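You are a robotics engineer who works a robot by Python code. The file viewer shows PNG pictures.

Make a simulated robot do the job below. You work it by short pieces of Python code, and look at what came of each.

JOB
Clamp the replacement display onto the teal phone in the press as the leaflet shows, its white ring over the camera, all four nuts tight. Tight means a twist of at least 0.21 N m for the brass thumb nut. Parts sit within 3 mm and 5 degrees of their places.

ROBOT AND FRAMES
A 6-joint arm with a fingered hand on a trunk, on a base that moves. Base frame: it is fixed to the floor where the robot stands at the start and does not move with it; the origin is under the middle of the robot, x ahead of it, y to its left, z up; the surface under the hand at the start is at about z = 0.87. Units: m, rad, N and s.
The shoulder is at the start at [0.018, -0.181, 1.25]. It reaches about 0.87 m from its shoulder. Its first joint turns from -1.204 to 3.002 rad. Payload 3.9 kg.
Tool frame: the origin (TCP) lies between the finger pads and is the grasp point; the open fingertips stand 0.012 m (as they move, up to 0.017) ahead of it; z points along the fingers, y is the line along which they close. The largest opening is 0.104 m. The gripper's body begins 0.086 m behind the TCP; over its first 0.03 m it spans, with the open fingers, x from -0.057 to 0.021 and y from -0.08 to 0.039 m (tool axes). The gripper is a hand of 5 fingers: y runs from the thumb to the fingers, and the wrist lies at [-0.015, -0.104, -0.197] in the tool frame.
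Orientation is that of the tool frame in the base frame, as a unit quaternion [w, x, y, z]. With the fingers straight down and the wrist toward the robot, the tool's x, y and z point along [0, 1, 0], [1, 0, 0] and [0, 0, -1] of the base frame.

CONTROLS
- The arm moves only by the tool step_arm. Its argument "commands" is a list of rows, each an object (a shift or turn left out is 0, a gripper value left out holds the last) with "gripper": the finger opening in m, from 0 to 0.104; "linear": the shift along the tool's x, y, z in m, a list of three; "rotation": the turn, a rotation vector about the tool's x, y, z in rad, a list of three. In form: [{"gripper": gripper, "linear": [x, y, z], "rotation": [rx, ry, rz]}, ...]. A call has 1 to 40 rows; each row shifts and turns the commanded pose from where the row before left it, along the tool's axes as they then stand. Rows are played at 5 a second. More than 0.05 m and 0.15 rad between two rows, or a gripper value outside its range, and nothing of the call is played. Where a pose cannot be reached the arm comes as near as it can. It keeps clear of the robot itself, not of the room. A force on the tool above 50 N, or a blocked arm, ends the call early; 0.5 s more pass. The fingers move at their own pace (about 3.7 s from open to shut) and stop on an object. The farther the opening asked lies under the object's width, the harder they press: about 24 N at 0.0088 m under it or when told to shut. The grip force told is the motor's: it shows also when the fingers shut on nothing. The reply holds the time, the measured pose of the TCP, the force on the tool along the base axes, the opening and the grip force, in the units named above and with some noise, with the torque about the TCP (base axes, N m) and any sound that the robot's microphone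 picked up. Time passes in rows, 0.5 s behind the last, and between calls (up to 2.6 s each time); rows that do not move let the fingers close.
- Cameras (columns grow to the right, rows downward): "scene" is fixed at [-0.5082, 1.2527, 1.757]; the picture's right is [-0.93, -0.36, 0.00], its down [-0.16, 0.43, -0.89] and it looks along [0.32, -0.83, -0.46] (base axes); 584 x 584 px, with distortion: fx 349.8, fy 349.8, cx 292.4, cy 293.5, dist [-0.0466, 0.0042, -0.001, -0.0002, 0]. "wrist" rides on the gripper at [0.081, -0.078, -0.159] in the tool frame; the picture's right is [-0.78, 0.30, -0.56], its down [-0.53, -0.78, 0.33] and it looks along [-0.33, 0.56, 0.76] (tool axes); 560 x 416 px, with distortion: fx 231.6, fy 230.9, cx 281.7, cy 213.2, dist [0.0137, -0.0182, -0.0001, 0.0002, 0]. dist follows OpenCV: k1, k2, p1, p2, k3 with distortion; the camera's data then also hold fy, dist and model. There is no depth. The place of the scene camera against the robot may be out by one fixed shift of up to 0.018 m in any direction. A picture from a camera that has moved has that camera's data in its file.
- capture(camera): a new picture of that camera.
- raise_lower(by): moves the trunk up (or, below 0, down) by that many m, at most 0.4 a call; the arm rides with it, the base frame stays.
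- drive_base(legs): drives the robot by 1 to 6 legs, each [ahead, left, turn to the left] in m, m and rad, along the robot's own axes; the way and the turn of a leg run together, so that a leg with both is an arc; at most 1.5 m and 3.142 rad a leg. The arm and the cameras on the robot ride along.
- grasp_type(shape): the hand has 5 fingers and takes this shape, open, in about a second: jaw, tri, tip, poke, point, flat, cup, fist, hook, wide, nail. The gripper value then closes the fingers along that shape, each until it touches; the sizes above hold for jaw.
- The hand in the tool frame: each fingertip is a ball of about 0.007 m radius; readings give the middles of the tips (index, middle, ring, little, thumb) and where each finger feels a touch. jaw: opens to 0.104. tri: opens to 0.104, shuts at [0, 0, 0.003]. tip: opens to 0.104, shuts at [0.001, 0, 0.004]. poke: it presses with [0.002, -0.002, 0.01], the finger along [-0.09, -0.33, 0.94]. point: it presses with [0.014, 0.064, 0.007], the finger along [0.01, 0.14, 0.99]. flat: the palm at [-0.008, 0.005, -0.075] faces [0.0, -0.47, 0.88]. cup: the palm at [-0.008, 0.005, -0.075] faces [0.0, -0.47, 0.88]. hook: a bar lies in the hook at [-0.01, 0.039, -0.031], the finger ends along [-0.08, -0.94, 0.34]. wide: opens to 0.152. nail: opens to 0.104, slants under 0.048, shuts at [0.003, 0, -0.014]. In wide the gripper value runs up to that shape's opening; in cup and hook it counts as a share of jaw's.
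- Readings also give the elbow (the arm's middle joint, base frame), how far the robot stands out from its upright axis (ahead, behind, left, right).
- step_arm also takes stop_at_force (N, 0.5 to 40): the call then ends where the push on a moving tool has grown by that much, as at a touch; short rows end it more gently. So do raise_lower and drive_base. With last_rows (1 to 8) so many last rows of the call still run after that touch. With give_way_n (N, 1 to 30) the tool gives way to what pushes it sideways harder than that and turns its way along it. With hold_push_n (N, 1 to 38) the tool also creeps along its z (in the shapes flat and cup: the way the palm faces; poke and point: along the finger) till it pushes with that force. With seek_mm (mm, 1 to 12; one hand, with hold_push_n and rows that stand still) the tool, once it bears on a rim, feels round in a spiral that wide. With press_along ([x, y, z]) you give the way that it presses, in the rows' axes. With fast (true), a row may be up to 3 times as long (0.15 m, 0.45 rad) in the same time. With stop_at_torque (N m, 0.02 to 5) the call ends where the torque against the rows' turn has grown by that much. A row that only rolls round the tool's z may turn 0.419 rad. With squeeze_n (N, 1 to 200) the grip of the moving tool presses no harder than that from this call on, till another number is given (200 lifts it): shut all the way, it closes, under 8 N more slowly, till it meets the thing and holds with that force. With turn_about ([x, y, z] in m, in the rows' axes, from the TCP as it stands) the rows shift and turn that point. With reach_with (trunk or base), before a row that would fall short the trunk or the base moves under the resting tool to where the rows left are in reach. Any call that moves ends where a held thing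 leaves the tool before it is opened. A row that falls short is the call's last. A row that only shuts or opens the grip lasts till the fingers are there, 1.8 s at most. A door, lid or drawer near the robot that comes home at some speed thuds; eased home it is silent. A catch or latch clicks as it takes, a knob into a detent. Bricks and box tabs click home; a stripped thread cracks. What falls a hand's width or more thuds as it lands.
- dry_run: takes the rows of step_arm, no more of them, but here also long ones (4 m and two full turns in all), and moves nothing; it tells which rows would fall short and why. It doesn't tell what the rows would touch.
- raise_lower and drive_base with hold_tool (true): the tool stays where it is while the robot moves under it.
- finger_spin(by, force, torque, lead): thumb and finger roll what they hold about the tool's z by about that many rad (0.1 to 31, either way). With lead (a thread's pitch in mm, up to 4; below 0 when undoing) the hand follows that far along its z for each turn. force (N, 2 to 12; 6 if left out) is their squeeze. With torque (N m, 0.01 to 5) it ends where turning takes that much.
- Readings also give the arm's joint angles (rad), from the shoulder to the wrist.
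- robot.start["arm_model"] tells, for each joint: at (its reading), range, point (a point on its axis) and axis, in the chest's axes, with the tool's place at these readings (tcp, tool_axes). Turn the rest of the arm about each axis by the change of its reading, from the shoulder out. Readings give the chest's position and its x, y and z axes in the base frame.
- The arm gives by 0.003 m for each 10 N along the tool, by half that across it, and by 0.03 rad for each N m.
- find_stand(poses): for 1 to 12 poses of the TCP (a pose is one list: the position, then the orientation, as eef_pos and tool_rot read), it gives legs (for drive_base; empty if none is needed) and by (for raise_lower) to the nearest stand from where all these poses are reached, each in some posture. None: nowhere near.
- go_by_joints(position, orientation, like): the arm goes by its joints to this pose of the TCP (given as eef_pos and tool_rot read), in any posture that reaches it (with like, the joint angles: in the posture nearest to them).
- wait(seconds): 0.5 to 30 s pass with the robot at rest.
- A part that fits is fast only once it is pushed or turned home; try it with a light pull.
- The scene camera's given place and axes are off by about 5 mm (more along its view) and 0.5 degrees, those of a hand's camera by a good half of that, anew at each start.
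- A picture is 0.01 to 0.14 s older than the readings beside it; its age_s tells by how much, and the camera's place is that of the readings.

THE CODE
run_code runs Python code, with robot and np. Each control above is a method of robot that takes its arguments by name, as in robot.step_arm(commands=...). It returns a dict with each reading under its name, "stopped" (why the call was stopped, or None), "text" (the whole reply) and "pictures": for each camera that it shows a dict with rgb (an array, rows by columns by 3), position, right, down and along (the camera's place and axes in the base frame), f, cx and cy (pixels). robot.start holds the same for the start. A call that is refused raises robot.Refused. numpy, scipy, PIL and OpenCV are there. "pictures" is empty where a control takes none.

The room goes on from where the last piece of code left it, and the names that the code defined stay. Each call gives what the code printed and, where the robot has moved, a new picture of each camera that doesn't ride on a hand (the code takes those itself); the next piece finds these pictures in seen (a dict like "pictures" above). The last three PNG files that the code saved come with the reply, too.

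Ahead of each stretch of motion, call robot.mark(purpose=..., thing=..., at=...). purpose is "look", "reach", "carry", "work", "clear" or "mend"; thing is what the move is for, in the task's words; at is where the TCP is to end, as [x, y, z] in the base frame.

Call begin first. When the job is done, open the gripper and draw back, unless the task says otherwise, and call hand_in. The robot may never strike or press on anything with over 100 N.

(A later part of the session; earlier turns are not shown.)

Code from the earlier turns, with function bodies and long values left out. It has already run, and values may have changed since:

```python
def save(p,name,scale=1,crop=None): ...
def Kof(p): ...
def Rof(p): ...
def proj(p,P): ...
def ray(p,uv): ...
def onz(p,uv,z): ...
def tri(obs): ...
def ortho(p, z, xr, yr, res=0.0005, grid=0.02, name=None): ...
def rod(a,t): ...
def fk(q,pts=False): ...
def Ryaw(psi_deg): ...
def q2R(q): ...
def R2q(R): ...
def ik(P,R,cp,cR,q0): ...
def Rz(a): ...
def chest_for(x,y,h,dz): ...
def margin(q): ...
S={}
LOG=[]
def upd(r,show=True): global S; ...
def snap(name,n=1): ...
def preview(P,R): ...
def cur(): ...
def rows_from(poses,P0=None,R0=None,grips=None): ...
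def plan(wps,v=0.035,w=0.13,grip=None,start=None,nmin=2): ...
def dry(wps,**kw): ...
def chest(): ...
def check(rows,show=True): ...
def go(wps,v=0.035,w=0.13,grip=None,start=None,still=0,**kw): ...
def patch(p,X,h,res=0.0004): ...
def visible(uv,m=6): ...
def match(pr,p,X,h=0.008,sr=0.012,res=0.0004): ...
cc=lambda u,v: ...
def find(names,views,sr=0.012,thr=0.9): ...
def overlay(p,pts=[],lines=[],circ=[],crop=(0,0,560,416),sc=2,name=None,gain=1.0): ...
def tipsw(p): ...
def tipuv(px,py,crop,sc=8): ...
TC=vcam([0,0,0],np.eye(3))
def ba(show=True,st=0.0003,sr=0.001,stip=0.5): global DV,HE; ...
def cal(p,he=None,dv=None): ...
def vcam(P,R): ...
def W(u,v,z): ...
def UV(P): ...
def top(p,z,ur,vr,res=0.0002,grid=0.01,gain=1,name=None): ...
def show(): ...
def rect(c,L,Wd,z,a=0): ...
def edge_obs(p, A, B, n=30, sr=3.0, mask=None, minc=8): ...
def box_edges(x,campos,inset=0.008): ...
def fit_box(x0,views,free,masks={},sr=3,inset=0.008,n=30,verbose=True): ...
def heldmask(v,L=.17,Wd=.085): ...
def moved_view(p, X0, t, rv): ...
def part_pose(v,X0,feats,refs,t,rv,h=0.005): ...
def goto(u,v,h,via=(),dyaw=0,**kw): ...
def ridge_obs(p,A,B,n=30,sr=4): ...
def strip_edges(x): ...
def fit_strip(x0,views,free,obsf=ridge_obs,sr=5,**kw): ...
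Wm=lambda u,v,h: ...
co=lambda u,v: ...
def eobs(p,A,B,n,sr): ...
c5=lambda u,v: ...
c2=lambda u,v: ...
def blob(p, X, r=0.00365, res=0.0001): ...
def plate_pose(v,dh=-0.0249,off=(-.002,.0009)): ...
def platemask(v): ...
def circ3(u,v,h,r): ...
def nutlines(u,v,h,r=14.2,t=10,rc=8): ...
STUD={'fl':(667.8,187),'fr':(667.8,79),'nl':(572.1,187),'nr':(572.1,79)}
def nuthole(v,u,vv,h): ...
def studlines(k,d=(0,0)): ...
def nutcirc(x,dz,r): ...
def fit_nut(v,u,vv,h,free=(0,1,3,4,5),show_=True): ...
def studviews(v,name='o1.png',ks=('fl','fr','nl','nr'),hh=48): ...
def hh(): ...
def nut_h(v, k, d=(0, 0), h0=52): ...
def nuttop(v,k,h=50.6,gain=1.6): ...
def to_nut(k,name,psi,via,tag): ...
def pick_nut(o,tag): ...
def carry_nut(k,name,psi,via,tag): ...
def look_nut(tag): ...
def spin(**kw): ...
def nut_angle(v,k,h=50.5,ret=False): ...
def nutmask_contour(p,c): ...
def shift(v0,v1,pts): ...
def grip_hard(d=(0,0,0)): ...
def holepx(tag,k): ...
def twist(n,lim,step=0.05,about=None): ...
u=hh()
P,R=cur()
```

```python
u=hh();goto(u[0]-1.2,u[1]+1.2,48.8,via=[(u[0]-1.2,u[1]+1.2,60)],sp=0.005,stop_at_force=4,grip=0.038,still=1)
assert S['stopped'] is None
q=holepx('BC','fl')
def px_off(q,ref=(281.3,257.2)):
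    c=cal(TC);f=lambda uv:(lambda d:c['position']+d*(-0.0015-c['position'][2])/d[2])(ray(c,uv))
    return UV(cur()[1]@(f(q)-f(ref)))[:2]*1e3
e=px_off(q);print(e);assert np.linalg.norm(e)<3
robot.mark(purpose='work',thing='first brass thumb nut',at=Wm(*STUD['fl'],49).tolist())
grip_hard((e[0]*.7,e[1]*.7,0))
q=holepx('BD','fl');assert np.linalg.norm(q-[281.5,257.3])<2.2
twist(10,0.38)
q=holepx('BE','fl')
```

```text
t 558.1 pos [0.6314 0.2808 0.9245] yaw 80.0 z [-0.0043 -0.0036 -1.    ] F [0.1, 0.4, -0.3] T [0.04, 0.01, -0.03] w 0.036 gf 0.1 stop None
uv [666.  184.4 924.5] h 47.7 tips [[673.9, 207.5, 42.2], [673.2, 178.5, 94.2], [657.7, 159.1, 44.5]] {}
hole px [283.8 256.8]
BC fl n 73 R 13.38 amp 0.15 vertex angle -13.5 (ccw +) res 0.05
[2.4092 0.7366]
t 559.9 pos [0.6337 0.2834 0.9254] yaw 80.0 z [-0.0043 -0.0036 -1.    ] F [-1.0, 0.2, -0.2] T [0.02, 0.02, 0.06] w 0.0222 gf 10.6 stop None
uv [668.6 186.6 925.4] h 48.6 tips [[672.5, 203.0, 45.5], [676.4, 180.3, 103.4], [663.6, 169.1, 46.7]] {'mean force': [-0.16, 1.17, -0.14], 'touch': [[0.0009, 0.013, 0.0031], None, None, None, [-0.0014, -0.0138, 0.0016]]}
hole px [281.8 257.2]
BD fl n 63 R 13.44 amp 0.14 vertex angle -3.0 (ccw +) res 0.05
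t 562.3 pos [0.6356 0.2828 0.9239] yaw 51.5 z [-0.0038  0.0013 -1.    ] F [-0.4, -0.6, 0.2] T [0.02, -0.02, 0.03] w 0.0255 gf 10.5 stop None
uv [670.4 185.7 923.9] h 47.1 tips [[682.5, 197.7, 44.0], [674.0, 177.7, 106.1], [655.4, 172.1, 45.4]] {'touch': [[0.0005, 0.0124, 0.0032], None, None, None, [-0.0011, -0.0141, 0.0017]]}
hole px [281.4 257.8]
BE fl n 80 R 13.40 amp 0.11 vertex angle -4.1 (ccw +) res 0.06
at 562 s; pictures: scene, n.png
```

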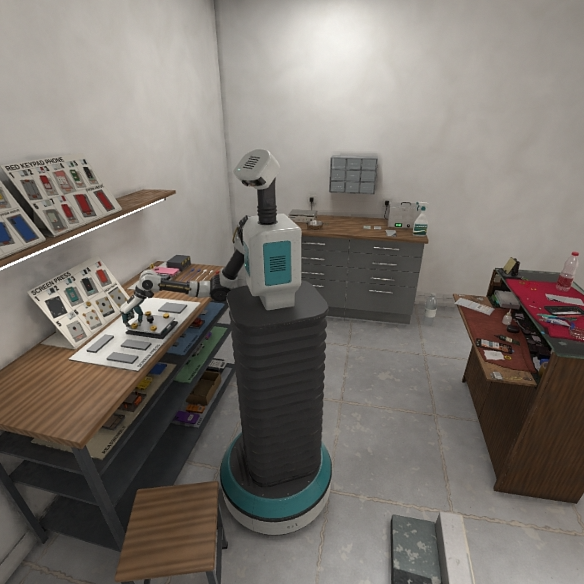

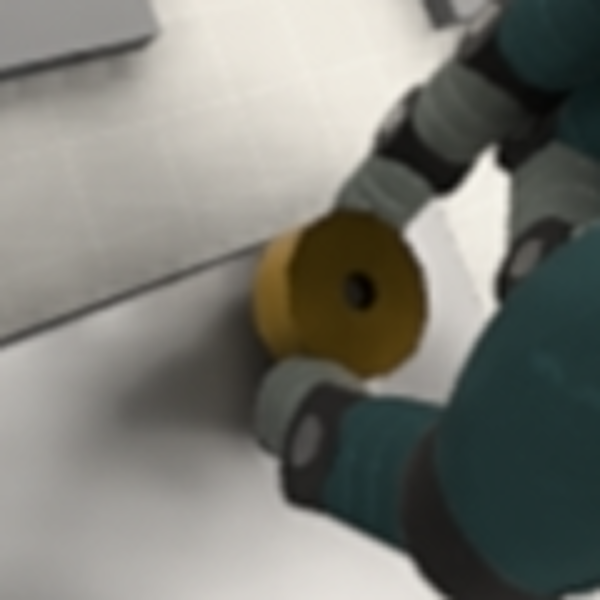

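```python
twist(16,0.17,0.06)
q=holepx('BF','fl')
```

```text
t 566.0 pos [0.6335 0.2787 0.9257] yaw -3.6 z [-0.003  -0.0056 -1.    ] F [-0.9, -5.0, 0.6] T [-0.02, -0.02, -0.03] w 0.0242 gf 23.8 stop None
uv [667.7 182.  925.7] h 48.9 tips [[685.0, 186.5, 45.0], [664.0, 174.4, 107.4], [649.9, 184.9, 47.1]] {'touch': [[0.0069, 0.0126, 0.0038], None, None, None, [0.0005, -0.013, 0.0018]]}
hole px [279.3 256.6]
BF fl n 81 R 13.44 amp 0.17 vertex angle -14.7 (ccw +) res 0.06
at 566 s; pictures: scene, n.png
```

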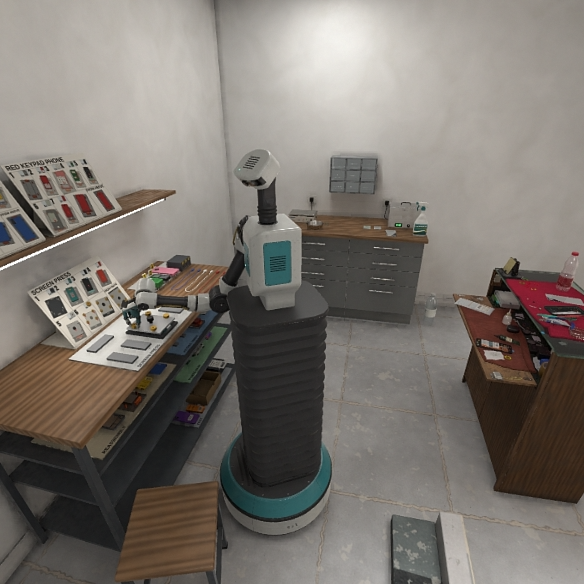

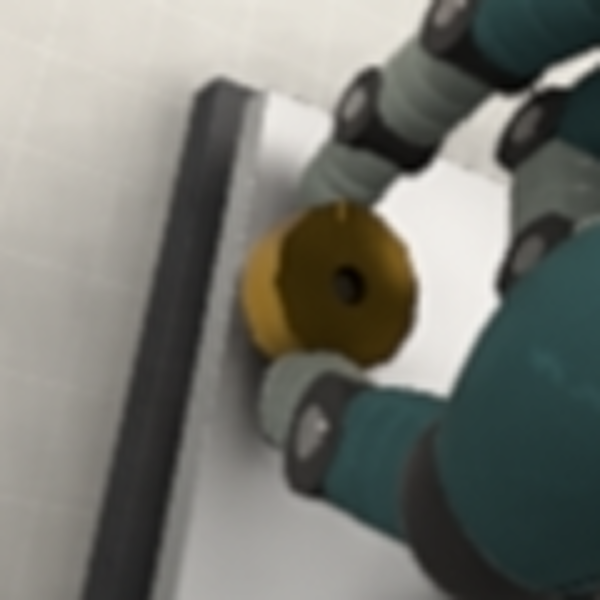

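```python
KNOWN={'stopped','text','time_s','eef_pos','tool_rot','wrist_force','ft_torque','gripper_width','gripper_force','shape','fingertips','joint angles','elbow','trunk travel left (down, up)','robot x, y, heading','stands out','chest position','chest axes','pictures','touch','mean force',"joints allow a turn about the tool's z of"}
_upd=upd
def upd(r,show=True):
    _upd(r,show);LOG.append(r['text'])
    x={k:v for k,v in r.items() if k not in KNOWN}
    if x:print('   extra',x)
    return r
robot.mark(purpose='mend',thing='first brass thumb nut',at=Wm(*STUD['fl'],49).tolist())
rows=[{'gripper':0.042}]+plan([(Wm(667.5,186.0,49.0),80)],w=0.14)
upd(robot.step_arm(commands=rows+[{}]));show()
q=holepx('BG','fl');e=px_off(q);print(e);assert np.linalg.norm(e)<3.5
if np.linalg.norm(e)>1.2 or abs(hh()[2]-49)>1:
    u=hh();goto(u[0]+e[0]*.8,u[1]+e[1]*.8,49,sp=0.003)
robot.mark(purpose='work',thing='first brass thumb nut',at=Wm(*STUD['fl'],49).tolist())
spin(by=6.0,force=9)
q=holepx('BH','fl')
save(np.hstack([nuttop(v,'fl',50.2) for v in ('Q','BC','BH')]),'o1.png')
```

```text
t 569.6 pos [0.6329 0.2876 0.9246] yaw 80.0 z [ 0.0062  0.0015 -1.    ] F [0.4, -0.8, -0.1] T [-0.02, -0.01, 0.0] w 0.0414 gf 0.1 stop None
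uv [668.5 190.9 924.6] h 47.8 tips [[676.8, 217.4, 44.0], [674.9, 184.7, 95.5], [659.6, 163.7, 44.2]] {}
hole px [281.6 262.7]
BG fl n 89 R 13.42 amp 0.13 vertex angle 10.9 (ccw +) res 0.05
[ 0.4412 -4.3348]
Traceback (most recent call last):
  File "code101", line 12, in <module>
    q=holepx('BG','fl');e=px_off(q);print(e);assert np.linalg.norm(e)<3.5
                                                    ^^^^^^^^^^^^^^^^^^^^^
AssertionError
at 570 s; pictures: scene, n.png
```

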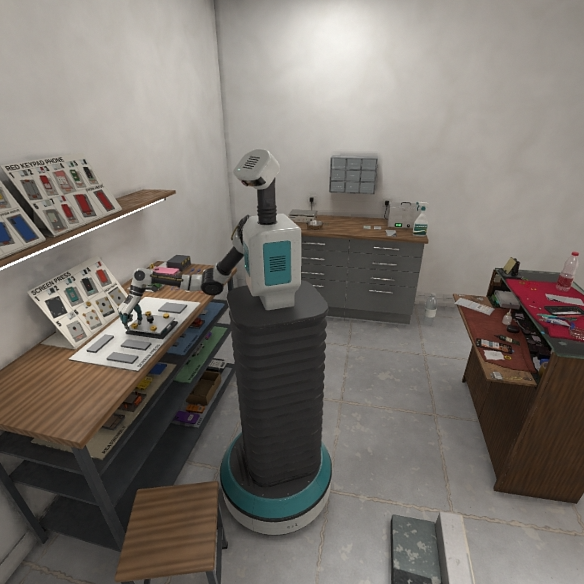

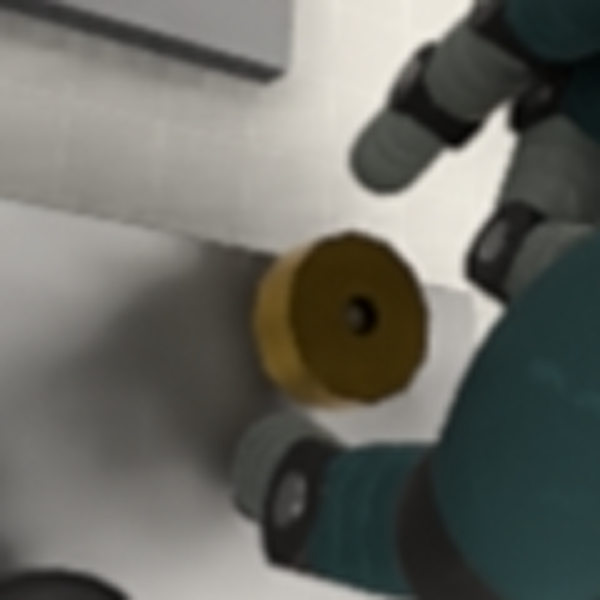

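```python
u=hh();goto(u[0]+0.2,u[1]-4.1,48.8,sp=0.003,still=1)
q=holepx('BG2','fl');e=px_off(q);print(e);assert np.linalg.norm(e)<2.2
robot.mark(purpose='work',thing='first brass thumb nut',at=Wm(*STUD['fl'],49).tolist())
spin(by=5.0,force=9)
q=holepx('BH','fl')
save(np.hstack([nuttop(v,'fl',50.2) for v in ('Q','BC','BH')]),'o1.png')
```

```text
t 570.6 pos [0.6346 0.2833 0.9273] yaw 79.9 z [ 0.0042  0.0016 -1.    ] F [0.6, -0.7, 0.2] T [-0.02, 0.04, -0.01] w 0.0414 gf 0.2 stop None
uv [669.5 186.4 927.3] h 50.5 tips [[677.9, 212.9, 46.7], [676.0, 180.2, 98.2], [660.6, 159.2, 46.9]] {}
hole px [279.6 257.5]
BG2 fl n 89 R 13.47 amp 0.16 vertex angle 9.9 (ccw +) res 0.07
[-1.6139 -0.4762]
t 582.2 pos [0.6359 0.2836 0.9254] yaw 79.9 z [ 0.0063  0.0035 -1.    ] F [0.3, -0.1, 0.4] T [-0.05, 0.02, 0.04] w 0.0296 gf 0.1 stop it turns too hard, or the strokes slip, at about 0.27 N m
   extra {'fingers rolled': 2.269, 'strokes': 4}
uv [670.8 186.5 925.4] h 48.6 tips [[678.4, 207.2, 45.1], [677.1, 180.7, 99.7], [662.6, 163.9, 45.5]] {'mean force': [0.24, 1.24, 0.06]}
fingers rolled: 2.269
strokes: 4
stopped: it turns too hard, or the strokes slip, at about 0.27 N m
hole px [279.8 257.3]
BH fl n 70 R 13.32 amp 0.16 vertex angle 10.5 (ccw +) res 0.05
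at 582 s; pictures: scene, n.png, o1.png
```

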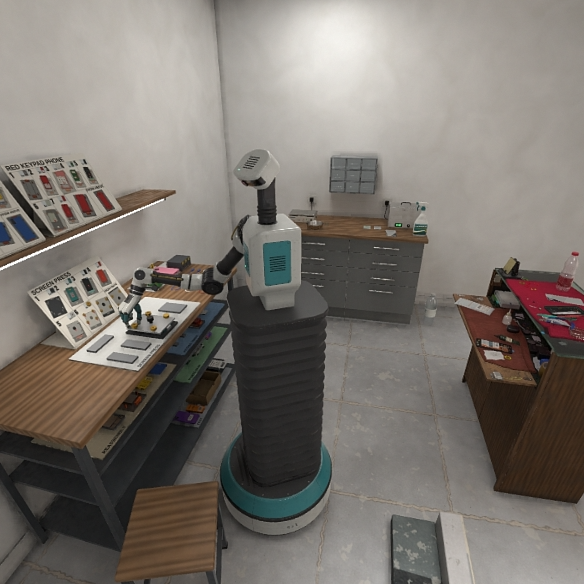

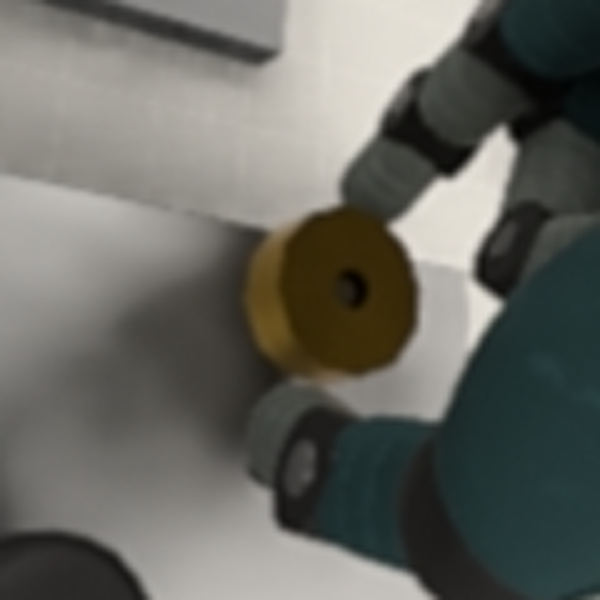

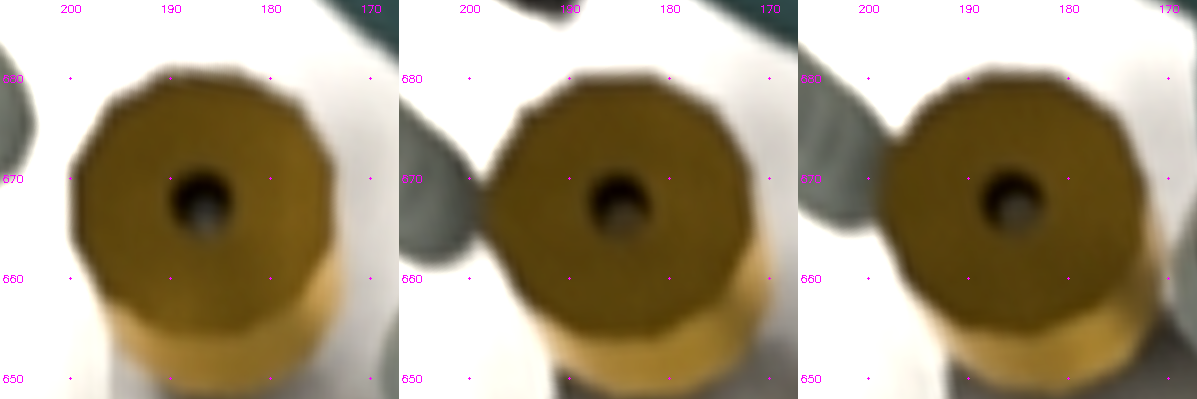

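```python
e=px_off(q);print(e)
grip_hard((e[0]*.8,e[1]*.8,0))
q=holepx('BI','fl');assert np.linalg.norm(q-[281.5,257.3])<2.2
twist(10,0.38)
q=holepx('BJ','fl')
```

```text
[-1.4356 -0.3246]
t 583.7 pos [0.6328 0.2825 0.9249] yaw 79.9 z [ 0.0063  0.0035 -1.    ] F [0.5, 0.6, 0.3] T [0.04, -0.01, -0.01] w 0.0191 gf 24.3 stop None
uv [667.6 185.9 924.9] h 48.1 tips [[671.7, 201.9, 44.3], [673.3, 179.9, 102.1], [662.2, 169.8, 44.5]] {'mean force': [0.83, 1.43, -0.12], 'touch': [[0.0013, 0.0131, 0.0046], None, None, None, [-0.0003, -0.0132, 0.0027]]}
hole px [280.8 257. ]
BI fl n 60 R 13.30 amp 0.17 vertex angle 9.8 (ccw +) res 0.04
t 586.4 pos [0.6322 0.2839 0.9238] yaw 56.8 z [-0.0029  0.0113 -0.9999] F [-0.4, 2.3, 0.0] T [0.06, 0.02, 0.39] w 0.018 gf 24.4 stop stopped in row 9: the torque grew by the amount asked; the commanded pose is now the measured one
   extra {'stopped in row 9': 'the torque grew by the amount asked; the commanded pose is now the measured one'}
uv [667.2 187.3 923.8] h 47.0 tips [[676.4, 200.5, 43.2], [671.8, 180.0, 106.1], [660.6, 171.1, 44.3]] {'touch': [[0.0015, 0.0132, 0.0039], None, None, None, [-0.0043, -0.0134, 0.0022]]}
hole px [283.  258.5]
BJ fl n 65 R 13.29 amp 0.16 vertex angle 7.2 (ccw +) res 0.05
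at 586 s; pictures: scene, n.png
```

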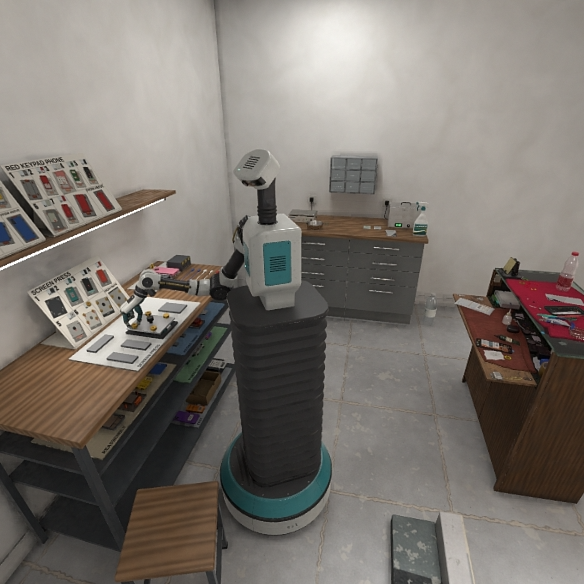

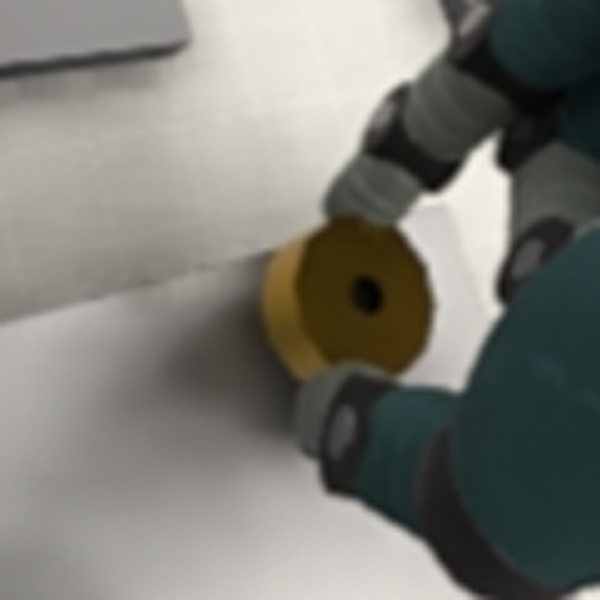

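```python
def goto_check(kfrom,nfrom,k,name,tag,psi=80,via=None):
    robot.mark(purpose='clear',thing=nfrom,at=Wm(*STUD[kfrom],49).tolist())
    upd(robot.step_arm(commands=[{'gripper':0.042}]));show()
    snap(tag+'r',6);nut_angle(tag+'r',kfrom)
    assert not S.get('touch')
    robot.mark(purpose='reach',thing=name,at=Wm(*STUD[k],49).tolist())
    u=hh();P,R=cur();a=np.array(STUD[k])-[0.4,0.4];y0=np.degrees(np.arctan2(R[1,1],R[0,1]))
    go([(Wm(u[0],u[1],70),R),(Wm((u[0]+a[0])/2,(u[1]+a[1])/2,86),(y0+psi)/2),(Wm(a[0],a[1],74),psi),(Wm(a[0],a[1],66),psi)],v=0.018);show()
    snap(tag+'0',4);o=nuthole(tag+'0',a[0],a[1],50.1);u=hh();e=(o-u[:2])*0.6
    goto(u[0]+e[0],u[1]+e[1],49,via=[(u[0]+e[0],u[1]+e[1],61)],sp=0.005,stop_at_force=4,still=1)
    assert S['stopped'] is None
    q=holepx(tag,k);e=px_off(q);print(e);return e
e=goto_check('fl','first brass thumb nut','nl','third brass thumb nut','BK')
assert np.linalg.norm(e)<3
robot.mark(purpose='work',thing='third brass thumb nut',at=Wm(*STUD['nl'],49).tolist())
grip_hard((e[0]*.7,e[1]*.7,0.5*(48.5-hh()[2])))
q=holepx('BL','nl');assert np.linalg.norm(q-[281.5,257.3])<2.2
twist(10,0.36)
q=holepx('BM','nl')
```

```text
t 587.8 pos [0.6317 0.2832 0.9251] yaw 55.8 z [-0.0028  0.0113 -0.9999] F [0.1, 0.7, -0.2] T [-0.02, 0.02, -0.02] w 0.0418 gf 0.1 stop None
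uv [666.6 186.7 925.1] h 48.3 tips [[684.4, 208.0, 44.1], [669.4, 178.3, 96.0], [647.6, 164.7, 45.3]] {'mean force': [-0.21, 0.82, -0.33]}
BKr fl n 89 R 13.44 amp 0.13 vertex angle 8.6 (ccw +) res 0.06
t 590.7 pos [0.538  0.2698 0.9434] yaw 80.1 z [ 0.006  -0.0005 -1.    ] F [0.4, -0.4, 1.1] T [0.0, 0.01, -0.05] w 0.0415 gf 0.1 stop None
uv [572.  187.3 943.4] h 66.6 tips [[579.5, 214.0, 62.2], [577.7, 181.4, 114.1], [563.8, 159.4, 63.8]] {}
nut hole [571.8 186.5] r 3.16 score 0.51 rel tcp [-0.2 -0.8] tool [ 0.  -0.8 16.5]
t 592.1 pos [0.5385 0.2687 0.9257] yaw 80.1 z [ 0.006  -0.0005 -1.    ] F [0.3, -0.1, -0.3] T [0.02, 0.01, -0.01] w 0.0415 gf 0.1 stop None
uv [572.3 186.2 925.7] h 48.9 tips [[579.8, 212.8, 44.5], [578.0, 180.2, 96.4], [564.1, 158.2, 46.1]] {}
hole px [281.4 257.2]
BK nl n 89 R 13.35 amp 0.16 vertex angle 6.7 (ccw +) res 0.05
[0.0758 0.0389]
t 594.0 pos [0.5385 0.2685 0.9256] yaw 80.1 z [ 0.006  -0.0005 -1.    ] F [-0.9, -0.8, 0.3] T [0.05, -0.04, -0.02] w 0.0165 gf 23.7 stop None
uv [572.3 186.  925.6] h 48.8 tips [[576.8, 202.0, 44.4], [578.8, 180.5, 103.1], [566.4, 170.1, 46.2]] {'mean force': [0.47, -0.09, -0.22], 'touch': [[0.0012, 0.0127, 0.0043], None, None, None, [0.0002, -0.0128, 0.0028]]}
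hole px [281.5 257. ]
BL nl n 59 R 13.37 amp 0.14 vertex angle 6.5 (ccw +) res 0.06
t 597.4 pos [0.5381 0.2688 0.9257] yaw 55.2 z [-0.0007  0.0044 -1.    ] F [1.3, 1.6, 0.7] T [0.03, -0.02, 0.4] w 0.0153 gf 23.6 stop stopped in row 10: the torque grew by the amount asked; the commanded pose is now the measured one
   extra {'stopped in row 10': 'the torque grew by the amount asked; the commanded pose is now the measured one'}
uv [571.9 186.3 925.7] h 48.9 tips [[582.0, 200.7, 44.8], [576.7, 178.9, 107.3], [562.0, 171.4, 45.7]] {'touch': [[0.0002, 0.0131, 0.0042], None, None, None, [-0.0019, -0.0131, 0.0037]]}
hole px [281.8 257.5]
BM nl n 61 R 13.18 amp 0.12 vertex angle -2.3 (ccw +) res 0.03
at 597 s; pictures: scene, n.png
```

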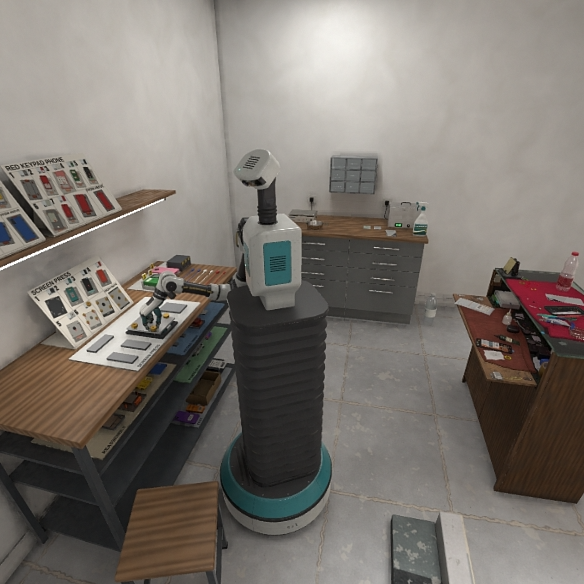

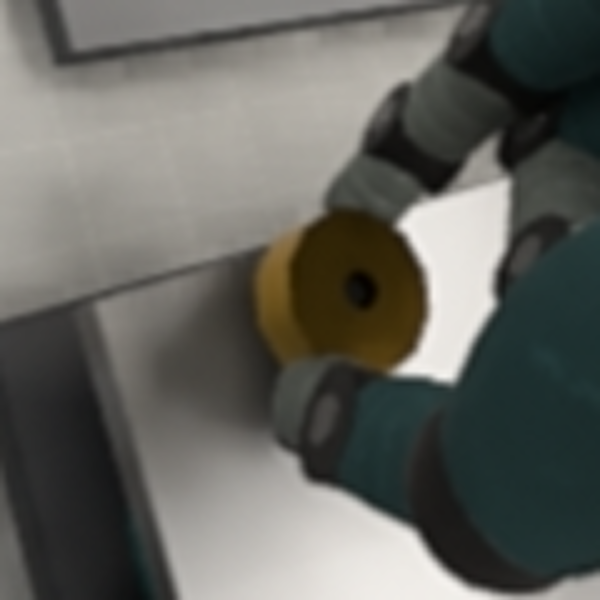

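```python
e=goto_check('nl','third brass thumb nut','nr','second brass thumb nut','BN',psi=85)
assert np.linalg.norm(e)<3
robot.mark(purpose='work',thing='second brass thumb nut',at=Wm(*STUD['nr'],49).tolist())
grip_hard((e[0]*.7,e[1]*.7,0.5*(48.5-hh()[2])))
q=holepx('BO','nr');assert np.linalg.norm(q-[281.5,257.3])<2.2
twist(10,0.33)
q=holepx('BP','nr')
```

```text
t 599.0 pos [0.5372 0.2689 0.9262] yaw 54.8 z [-0.0026  0.005  -1.    ] F [0.8, -0.1, -0.6] T [0.01, 0.01, 0.01] w 0.0432 gf 0.1 stop None
uv [571.  186.5 926.2] h 49.4 tips [[590.2, 206.2, 45.1], [574.8, 176.8, 97.3], [550.3, 164.7, 45.8]] {'mean force': [0.41, 0.32, -0.43]}
BNr nl n 89 R 13.43 amp 0.16 vertex angle -0.6 (ccw +) res 0.04
t 601.2 pos [0.5538 0.163  0.9428] yaw 84.8 z [ 0.006  -0.0003 -1.    ] F [-0.5, -0.3, 0.3] T [-0.03, 0.02, 0.0] w 0.0432 gf 0.0 stop None
uv [571.8  79.4 942.8] h 66.0 tips [[578.6, 105.9, 61.6], [579.6, 73.4, 113.5], [564.8, 50.1, 62.5]] {}
nut hole [571.2  78.1] r 3.03 score 0.62 rel tcp [-0.6 -1.3] tool [ 0.4 -1.4 15.9]
t 602.5 pos [0.5542 0.1622 0.9244] yaw 84.8 z [ 0.006  -0.0003 -1.    ] F [-0.1, -0.2, 0.0] T [-0.03, 0.05, -0.01] w 0.0432 gf 0.1 stop None
uv [572.1  78.5 924.4] h 47.6 tips [[578.9, 105.1, 43.2], [579.9, 72.6, 95.1], [565.1, 49.2, 44.1]] {}
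hole px [282.  255.7]
BN nr n 82 R 13.24 amp 0.16 vertex angle 9.1 (ccw +) res 0.06
[0.5295 1.3642]
t 604.6 pos [0.5531 0.1619 0.9246] yaw 85.0 z [ 0.006  -0.0003 -1.    ] F [-1.7, 0.3, -0.8] T [0.05, 0.04, 0.03] w 0.0191 gf 23.9 stop None
uv [571.   78.4 924.6] h 47.8 tips [[574.8, 94.7, 43.4], [577.5, 73.3, 102.7], [568.2, 60.3, 44.8]] {'mean force': [-0.7, 1.01, -0.06], 'touch': [[-0.0008, 0.0131, 0.0039], None, None, None, [0.0006, -0.0124, 0.0028]]}
hole px [281.9 257.4]
BO nr n 62 R 13.00 amp 0.13 vertex angle 7.8 (ccw +) res 0.05
t 607.5 pos [0.5565 0.162  0.9252] yaw 56.5 z [ 0.0082 -0.0004 -1.    ] F [4.2, -3.9, 0.2] T [0.07, -0.05, 0.07] w 0.0187 gf 23.8 stop None
uv [574.3  78.  925.2] h 48.4 tips [[585.1, 90.0, 44.6], [578.2, 69.9, 107.6], [563.4, 65.1, 46.4]] {'touch': [[0.0011, 0.0133, 0.004], None, None, None, [0.0012, -0.013, 0.0016]]}
hole px [278.1 255.7]
BP nr n 65 R 13.44 amp 0.19 vertex angle -5.1 (ccw +) res 0.12
at 607 s; pictures: scene, n.png
```

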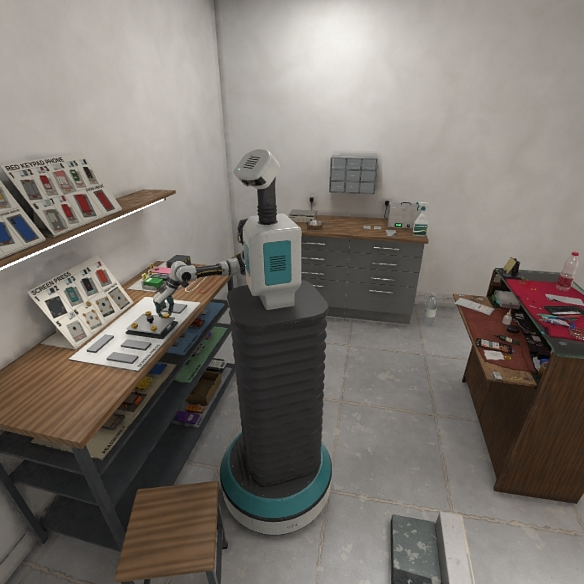

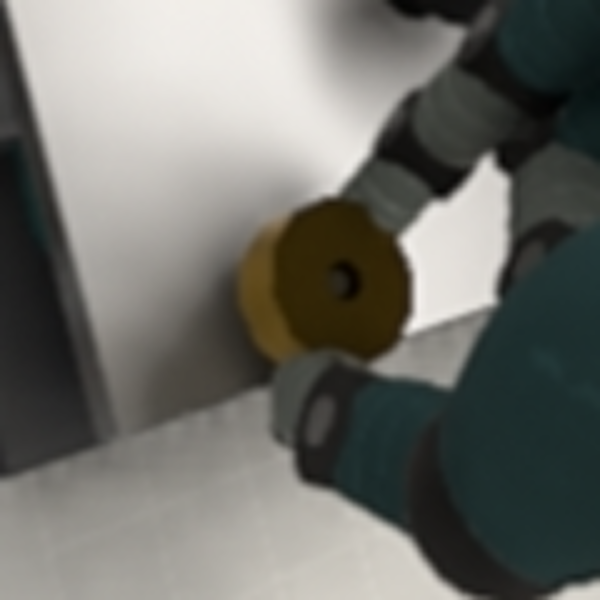

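```python
upd(robot.step_arm(commands=[{'gripper':0.042}]+[{'rotation':[0,0,-0.125]}]*4+[{}]));show()
q=holepx('BQ','nr');e=px_off(q);print(e);assert np.linalg.norm(e)<4
if np.linalg.norm(e)>1.3 or abs(hh()[2]-48.7)>1:
    u=hh();goto(u[0]+e[0]*.7,u[1]+e[1]*.7,u[2]+0.6*(48.7-u[2]),sp=0.003)
spin(by=5.0,force=9)
q=holepx('BR','nr');e=px_off(q);print(e)
```

```text
t 610.7 pos [0.5543 0.1621 0.9249] yaw 85.4 z [ 0.0001  0.002  -1.    ] F [0.7, -0.9, 0.5] T [0.0, 0.01, 0.01] w 0.0421 gf 0.0 stop None
uv [572.2  78.4 924.9] h 48.1 tips [[578.5, 106.2, 43.9], [580.2, 72.6, 95.3], [566.0, 50.4, 44.1]] {}
hole px [280.7 257.4]
BQ nr n 83 R 13.35 amp 0.18 vertex angle -7.9 (ccw +) res 0.05
[-0.5389 -0.2733]
t 618.1 pos [0.5543 0.162  0.9251] yaw 85.4 z [ 0.0001  0.002  -1.    ] F [0.6, 0.2, 0.1] T [0.02, -0.02, 0.0] w 0.026 gf 0.2 stop it turns too hard, or the strokes slip, at about 0.27 N m
   extra {'fingers rolled': 0.803, 'strokes': 2}
uv [572.2  78.3 925.1] h 48.3 tips [[576.6, 97.8, 43.1], [580.0, 73.5, 98.7], [566.8, 55.0, 45.1]] {'mean force': [0.04, 0.83, 0.2]}
fingers rolled: 0.803
strokes: 2
stopped: it turns too hard, or the strokes slip, at about 0.27 N m
hole px [280.6 257.3]
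BR nr n 66 R 13.37 amp 0.14 vertex angle -12.2 (ccw +) res 0.05
[-0.6345 -0.2674]
at 618 s; pictures: scene, n.png
```

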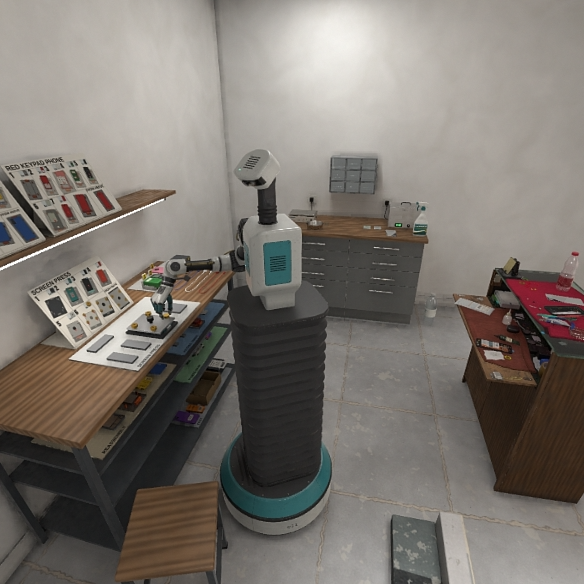

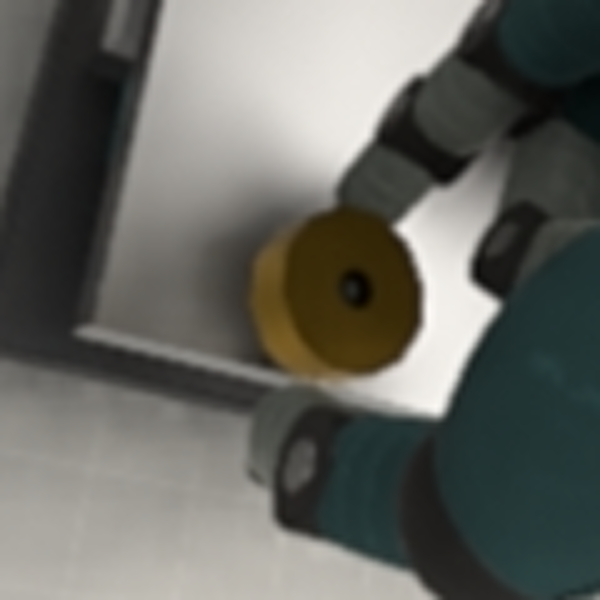

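```python
def grip_hard(d=(0,0,0)):
    P,R=cur()
    upd(robot.step_arm(commands=rows_from([(P+W(*(np.array(d)/1e3)),R)])+[{'gripper':0.0},{}],squeeze_n=200));show()
    assert S['touch'][0] and S['touch'][4] and S['touch'][0][1]-S['touch'][4][1]>0.022
grip_hard((e[0]*.5,e[1]*.5,0))
q=holepx('BS','nr');assert np.linalg.norm(q-[281.5,257.3])<2.2
twist(10,0.33)
q=holepx('BT','nr')
```

```text
t 619.9 pos [0.5538 0.1626 0.9257] yaw 85.3 z [ 0.0001  0.002  -1.    ] F [0.1, -0.6, 0.2] T [0.0, -0.01, -0.01] w 0.0191 gf 23.7 stop None
uv [571.8  79.  925.7] h 48.9 tips [[575.5, 96.6, 44.9], [580.2, 73.7, 104.3], [568.2, 62.5, 46.2]] {'mean force': [0.72, -0.35, 0.17], 'touch': [[-0.0003, 0.0133, 0.0038], None, None, None, [-0.0004, -0.0125, 0.0038]]}
hole px [281.5 256.8]
BS nr n 60 R 13.10 amp 0.16 vertex angle -13.2 (ccw +) res 0.06
t 623.0 pos [0.5542 0.1629 0.9261] yaw 57.2 z [ 0.0011  0.0038 -1.    ] F [0.7, 0.5, -1.0] T [0.04, 0.0, 0.28] w 0.018 gf 24.1 stop None
uv [572.2  79.2 926.1] h 49.3 tips [[581.2, 93.4, 45.7], [577.2, 71.6, 108.0], [564.0, 64.4, 46.6]] {'touch': [[0.0012, 0.0134, 0.0031], None, None, None, [-0.0021, -0.0129, 0.0038]]}
hole px [280.9 257.5]
BT nr n 58 R 13.47 amp 0.10 vertex angle -13.6 (ccw +) res 0.07
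at 623 s; pictures: scene, n.png
```

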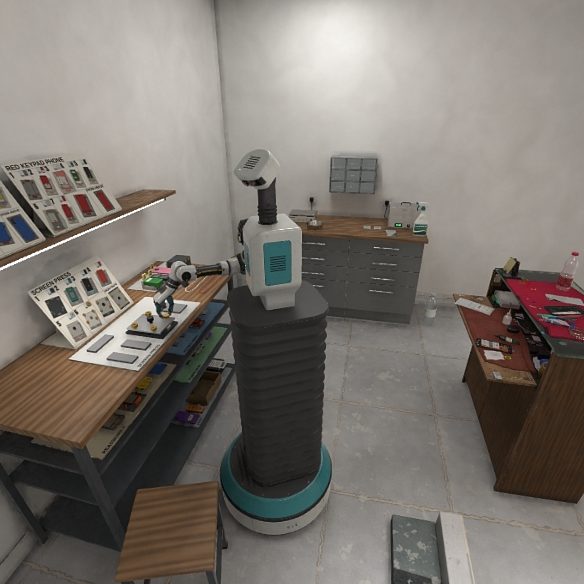

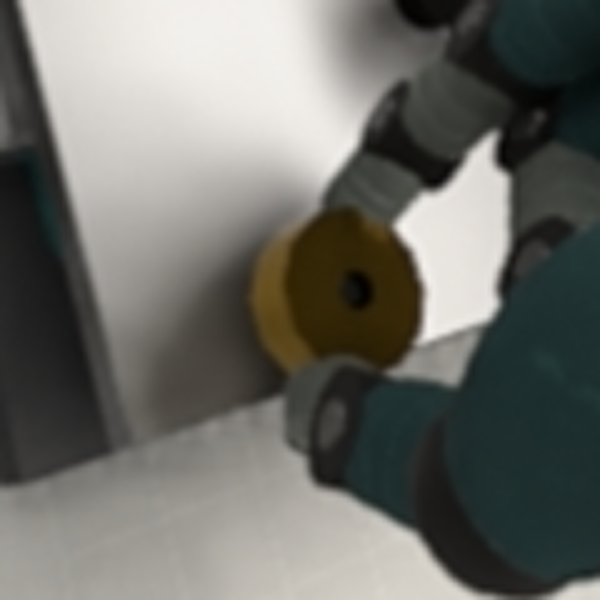

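```python
twist(4,0.09,0.04)
q=holepx('BU','nr')
assert S['ft_torque'][2]>0.26
e=goto_check('nr','second brass thumb nut','fr','fourth brass thumb nut','BV',psi=80)
assert np.linalg.norm(e)<3
robot.mark(purpose='work',thing='fourth brass thumb nut',at=Wm(*STUD['fr'],49).tolist())
grip_hard((e[0]*.7,e[1]*.7,0.5*(48.5-hh()[2])))
q=holepx('BW','fr');assert np.linalg.norm(q-[281.5,257.3])<2.2
twist(10,0.31)
q=holepx('BX','fr')
```

```text
t 624.3 pos [0.555  0.1614 0.9249] yaw 51.5 z [ 0.0045  0.0069 -1.    ] F [0.7, -0.6, 0.6] T [-0.02, 0.01, 0.38] w 0.0175 gf 24.1 stop stopped in row 4: the torque grew by the amount asked; the commanded pose is now the measured one
   extra {'stopped in row 4': 'the torque grew by the amount asked; the commanded pose is now the measured one'}
uv [572.8  77.6 924.9] h 48.1 tips [[585.3, 89.3, 43.9], [576.8, 69.4, 106.8], [558.6, 66.0, 44.6]] {'touch': [[-0.0009, 0.0137, 0.0046], None, None, None, [0.0028, -0.0143, 0.0025]]}
hole px [280.5 256.9]
BU nr n 60 R 13.57 amp 0.24 vertex angle 1.3 (ccw +) res 0.04
t 625.9 pos [0.555  0.1617 0.9246] yaw 50.8 z [ 0.0039  0.005  -1.    ] F [-0.1, 0.6, -0.2] T [0.0, 0.01, 0.04] w 0.0419 gf 0.0 stop None
uv [572.8  77.9 924.6] h 47.8 tips [[594.9, 97.3, 43.6], [576.7, 68.9, 95.7], [551.5, 58.8, 44.0]] {'mean force': [0.15, -0.47, 0.08]}
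BVr nr n 80 R 13.38 amp 0.18 vertex angle 3.6 (ccw +) res 0.05
t 628.1 pos [0.6488 0.1762 0.9432] yaw 80.0 z [ 0.0002  0.002  -1.    ] F [-0.1, -0.6, -0.2] T [0.02, 0.0, 0.01] w 0.0419 gf 0.0 stop None
uv [667.7  78.4 943.2] h 66.4 tips [[677.5, 106.1, 62.1], [675.2, 72.5, 113.6], [658.5, 51.3, 62.7]] {}
nut hole [666.6  76.6] r 3.19 score 0.78 rel tcp [-1.1 -1.7] tool [ 0.5 -2.  16.3]
t 630.1 pos [0.6475 0.175  0.9254] yaw 80.0 z [ 0.0002  0.002  -1.    ] F [0.6, -0.4, 0.3] T [-0.05, 0.01, 0.01] w 0.0419 gf 0.1 stop None
uv [666.3  77.4 925.4] h 48.6 tips [[676.1, 105.1, 44.3], [673.7, 71.5, 95.8], [657.0, 50.3, 44.9]] {}
hole px [282.3 257.1]
BV fr n 79 R 13.39 amp 0.17 vertex angle -8.8 (ccw +) res 0.05
[0.9958 0.2439]
t 632.2 pos [0.6485 0.1758 0.9255] yaw 80.0 z [ 0.0002  0.002  -1.    ] F [-0.4, 1.7, 0.3] T [0.04, -0.02, 0.04] w 0.0163 gf 23.8 stop None
uv [667.4  78.  925.5] h 48.7 tips [[673.8, 93.9, 45.1], [674.4, 72.1, 103.0], [661.3, 61.2, 45.5]] {'mean force': [-1.06, 1.87, 0.11], 'touch': [[0.0006, 0.0133, 0.0038], None, None, None, [-0.0001, -0.0133, 0.003]]}
hole px [281.9 257.8]
BW fr n 57 R 13.17 amp 0.19 vertex angle -10.7 (ccw +) res 0.06
t 636.1 pos [0.6489 0.177  0.9251] yaw 52.8 z [ 0.0006  0.0019 -1.    ] F [1.5, 1.6, -0.8] T [0.04, -0.01, 0.36] w 0.0155 gf 23.8 stop stopped in row 10: the torque grew by the amount asked; the commanded pose is now the measured one
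   extra {'stopped in row 10': 'the torque grew by the amount asked; the commanded pose is now the measured one'}
uv [667.9  79.1 925.1] h 48.3 tips [[679.1, 89.9, 45.0], [672.1, 71.7, 108.6], [656.2, 64.6, 45.4]] {'touch': [[0.0001, 0.0127, 0.0039], None, None, None, [0.0004, -0.0139, 0.004]]}
hole px [282.3 258.7]
BX fr n 56 R 13.15 amp 0.20 vertex angle 6.5 (ccw +) res 0.03
at 636 s; pictures: scene, n.png
```

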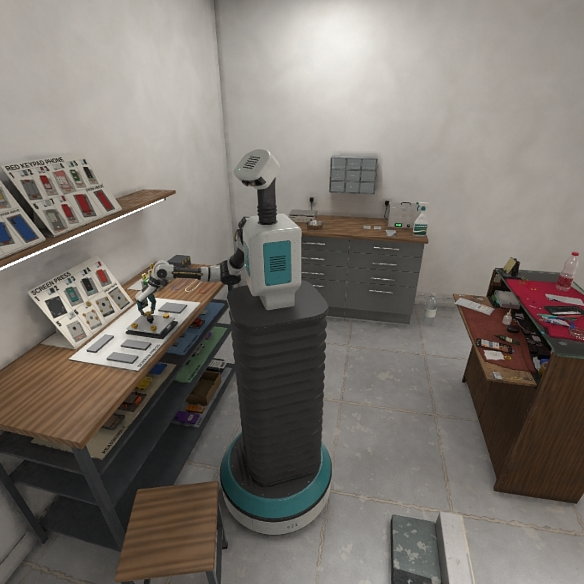

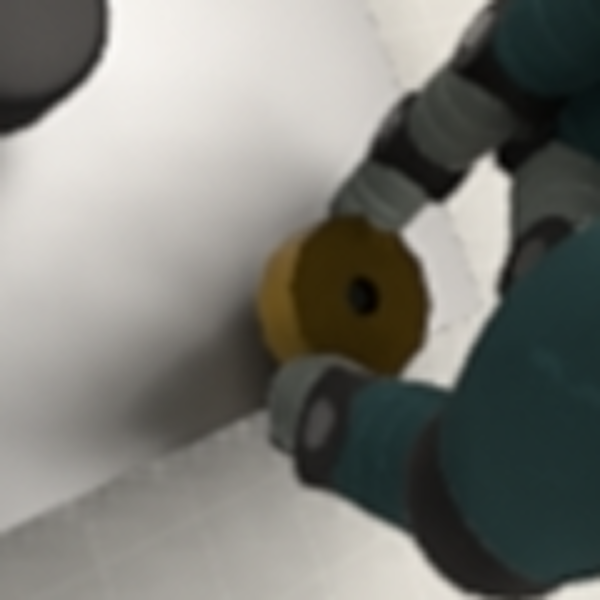

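```python
def test_nut(kfrom,nfrom,k,name,tag,psi=80,lim=0.28):
    e=goto_check(kfrom,nfrom,k,name,tag,psi=psi)
    assert np.linalg.norm(e)<3
    robot.mark(purpose='work',thing=name,at=Wm(*STUD[k],49).tolist())
    grip_hard((e[0]*.7,e[1]*.7,0.5*(48.5-hh()[2])))
    q=holepx(tag+'1',k);assert np.linalg.norm(q-[281.5,257.3])<2.2
    twist(11,lim,0.04)
    q=holepx(tag+'2',k)
test_nut('fr','fourth brass thumb nut','fl','first brass thumb nut','CA')
```

```text
t 637.7 pos [0.6485 0.1771 0.9254] yaw 52.2 z [-0.0012  0.0025 -1.    ] F [-0.1, 0.3, 0.7] T [-0.04, -0.03, -0.04] w 0.0428 gf 0.1 stop None
uv [667.6  79.3 925.4] h 48.6 tips [[687.7, 99.1, 44.8], [670.3, 70.0, 95.4], [646.6, 59.4, 46.0]] {'mean force': [0.29, 0.36, -0.14]}
CAr fr n 76 R 13.24 amp 0.19 vertex angle 8.4 (ccw +) res 0.06
t 640.0 pos [0.6323 0.2824 0.9425] yaw 80.0 z [ 0.004  -0.0003 -1.    ] F [0.8, 0.8, 0.3] T [0.01, 0.03, -0.02] w 0.0428 gf 0.0 stop None
uv [667.1 185.8 942.5] h 65.7 tips [[675.7, 212.8, 61.9], [673.6, 179.0, 112.5], [657.8, 158.5, 63.1]] {}
nut hole [667.2 186.2] r 3.14 score 0.88 rel tcp [0.1 0.3] tool [ 0.1  0.3 15.6]
t 641.5 pos [0.6328 0.2836 0.9255] yaw 80.0 z [ 0.002  -0.0002 -1.    ] F [-0.5, 0.7, -0.1] T [0.01, -0.02, -0.02] w 0.0428 gf 0.1 stop None
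uv [667.8 187.  925.5] h 48.7 tips [[676.4, 213.9, 44.9], [674.3, 180.1, 95.5], [658.5, 159.6, 46.1]] {}
hole px [282.1 258. ]
CA fl n 89 R 13.40 amp 0.16 vertex angle 10.1 (ccw +) res 0.05
[ 0.753  -0.5521]
t 643.6 pos [0.6333 0.2836 0.9256] yaw 80.0 z [ 0.0042  0.0016 -1.    ] F [-0.6, -0.1, -0.4] T [0.03, -0.02, 0.04] w 0.0181 gf 23.9 stop None
uv [668.3 186.9 925.6] h 48.8 tips [[671.8, 201.0, 45.0], [674.9, 180.7, 102.5], [663.1, 168.9, 46.4]] {'mean force': [-0.38, 0.55, -0.36], 'touch': [[0.0008, 0.0133, 0.0035], None, None, None, [0.0007, -0.0133, 0.0024]]}
hole px [281.3 257.8]
CA1 fl n 59 R 13.21 amp 0.17 vertex angle 8.1 (ccw +) res 0.06
t 646.4 pos [0.6319 0.2833 0.9249] yaw 62.5 z [-0.0044  0.0073 -1.    ] F [1.1, 1.3, -0.1] T [0.05, 0.01, 0.26] w 0.0184 gf 24.0 stop stopped in row 9: the torque grew by the amount asked; the commanded pose is now the measured one
   extra {'stopped in row 9': 'the torque grew by the amount asked; the commanded pose is now the measured one'}
uv [666.8 186.8 924.9] h 48.1 tips [[674.2, 201.1, 44.4], [671.3, 179.4, 106.9], [659.5, 170.1, 45.6]] {'touch': [[0.0006, 0.0131, 0.0043], None, None, None, [-0.0019, -0.0144, 0.0017]]}
hole px [282.7 258.7]
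CA2 fl n 62 R 13.13 amp 0.15 vertex angle 9.4 (ccw +) res 0.04
at 646 s; pictures: scene, n.png
```

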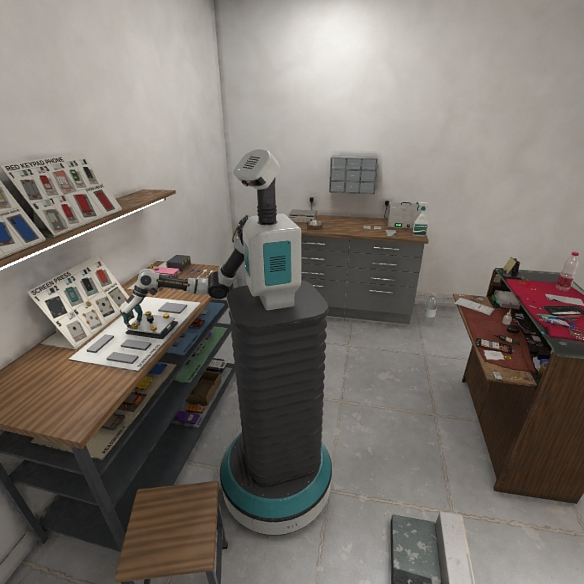

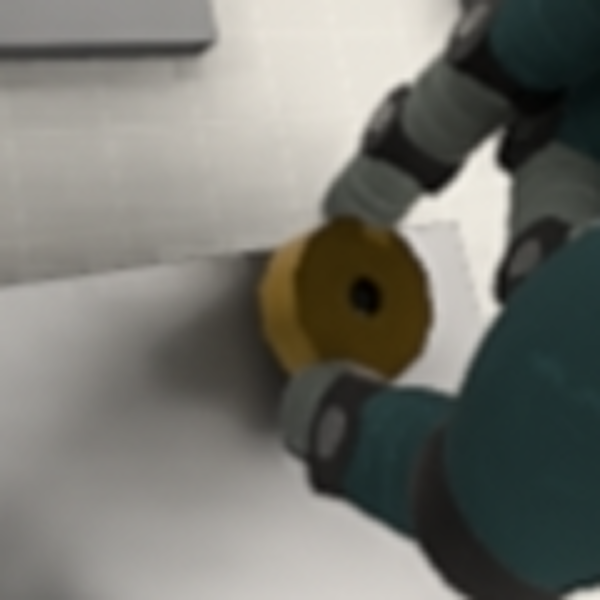

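```python
test_nut('fl','first brass thumb nut','nl','third brass thumb nut','CB',lim=0.30)
```

```text
t 647.8 pos [0.6314 0.2836 0.9249] yaw 62.0 z [-0.0024  0.0068 -1.    ] F [0.0, -0.7, 0.2] T [-0.01, 0.02, -0.05] w 0.0414 gf 0.0 stop None
uv [666.4 187.2 924.9] h 48.1 tips [[683.1, 209.3, 44.8], [671.4, 178.3, 95.4], [648.7, 163.7, 44.3]] {'mean force': [0.14, 0.4, -0.16]}
CBr fl n 89 R 13.50 amp 0.11 vertex angle 8.5 (ccw +) res 0.05
t 650.1 pos [0.5368 0.2681 0.9437] yaw 80.5 z [ 0.004  -0.0003 -1.    ] F [0.0, 0.4, 0.2] T [-0.01, -0.01, -0.04] w 0.0414 gf 0.1 stop None
uv [570.5 185.8 943.7] h 66.9 tips [[579.4, 212.1, 63.5], [578.3, 178.9, 113.7], [561.3, 157.9, 63.2]] {}
nut hole [571.1 184.8] r 3.07 score 0.52 rel tcp [ 0.6 -1. ] tool [-0.8 -0.8 16.8]
t 651.5 pos [0.5386 0.2683 0.9263] yaw 80.5 z [ 0.004  -0.0003 -1.    ] F [0.4, 0.3, 0.1] T [-0.02, 0.01, -0.01] w 0.0414 gf 0.1 stop None
uv [572.3 185.7 926.3] h 49.5 tips [[581.2, 212.0, 46.1], [580.1, 178.8, 96.3], [563.1, 157.8, 45.8]] {}
hole px [281.3 256.4]
CB nl n 89 R 13.43 amp 0.16 vertex angle -0.4 (ccw +) res 0.06
[-0.0761  0.616 ]
t 653.4 pos [0.5381 0.2683 0.9251] yaw 80.4 z [ 0.004  -0.0003 -1.    ] F [0.6, -0.7, -0.1] T [0.04, -0.03, -0.08] w 0.0183 gf 24.2 stop None
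uv [571.8 185.8 925.1] h 48.3 tips [[576.1, 202.9, 44.0], [579.5, 179.4, 102.0], [565.5, 169.5, 45.6]] {'mean force': [0.37, -0.3, 0.35], 'touch': [[0.0022, 0.0135, 0.004], None, None, None, [-0.0001, -0.013, 0.0031]]}
hole px [282.1 257. ]
CB1 nl n 57 R 13.15 amp 0.08 vertex angle 0.2 (ccw +) res 0.05
t 657.1 pos [0.5371 0.2693 0.9241] yaw 58.0 z [ 0.0006  0.0019 -1.    ] F [-0.2, -0.2, -1.0] T [0.03, -0.02, 0.34] w 0.0177 gf 24.1 stop stopped in row 11: the torque grew by the amount asked; the commanded pose is now the measured one
   extra {'stopped in row 11': 'the torque grew by the amount asked; the commanded pose is now the measured one'}
uv [571.  187.  924.1] h 47.3 tips [[581.4, 199.8, 43.6], [576.7, 179.1, 106.2], [562.1, 170.7, 44.5]] {'touch': [[0.0003, 0.0123, 0.0045], None, None, None, [-0.0028, -0.0128, 0.003]]}
hole px [283.1 258.3]
CB2 nl n 58 R 13.16 amp 0.16 vertex angle -2.5 (ccw +) res 0.04
at 657 s; pictures: scene, n.png
```

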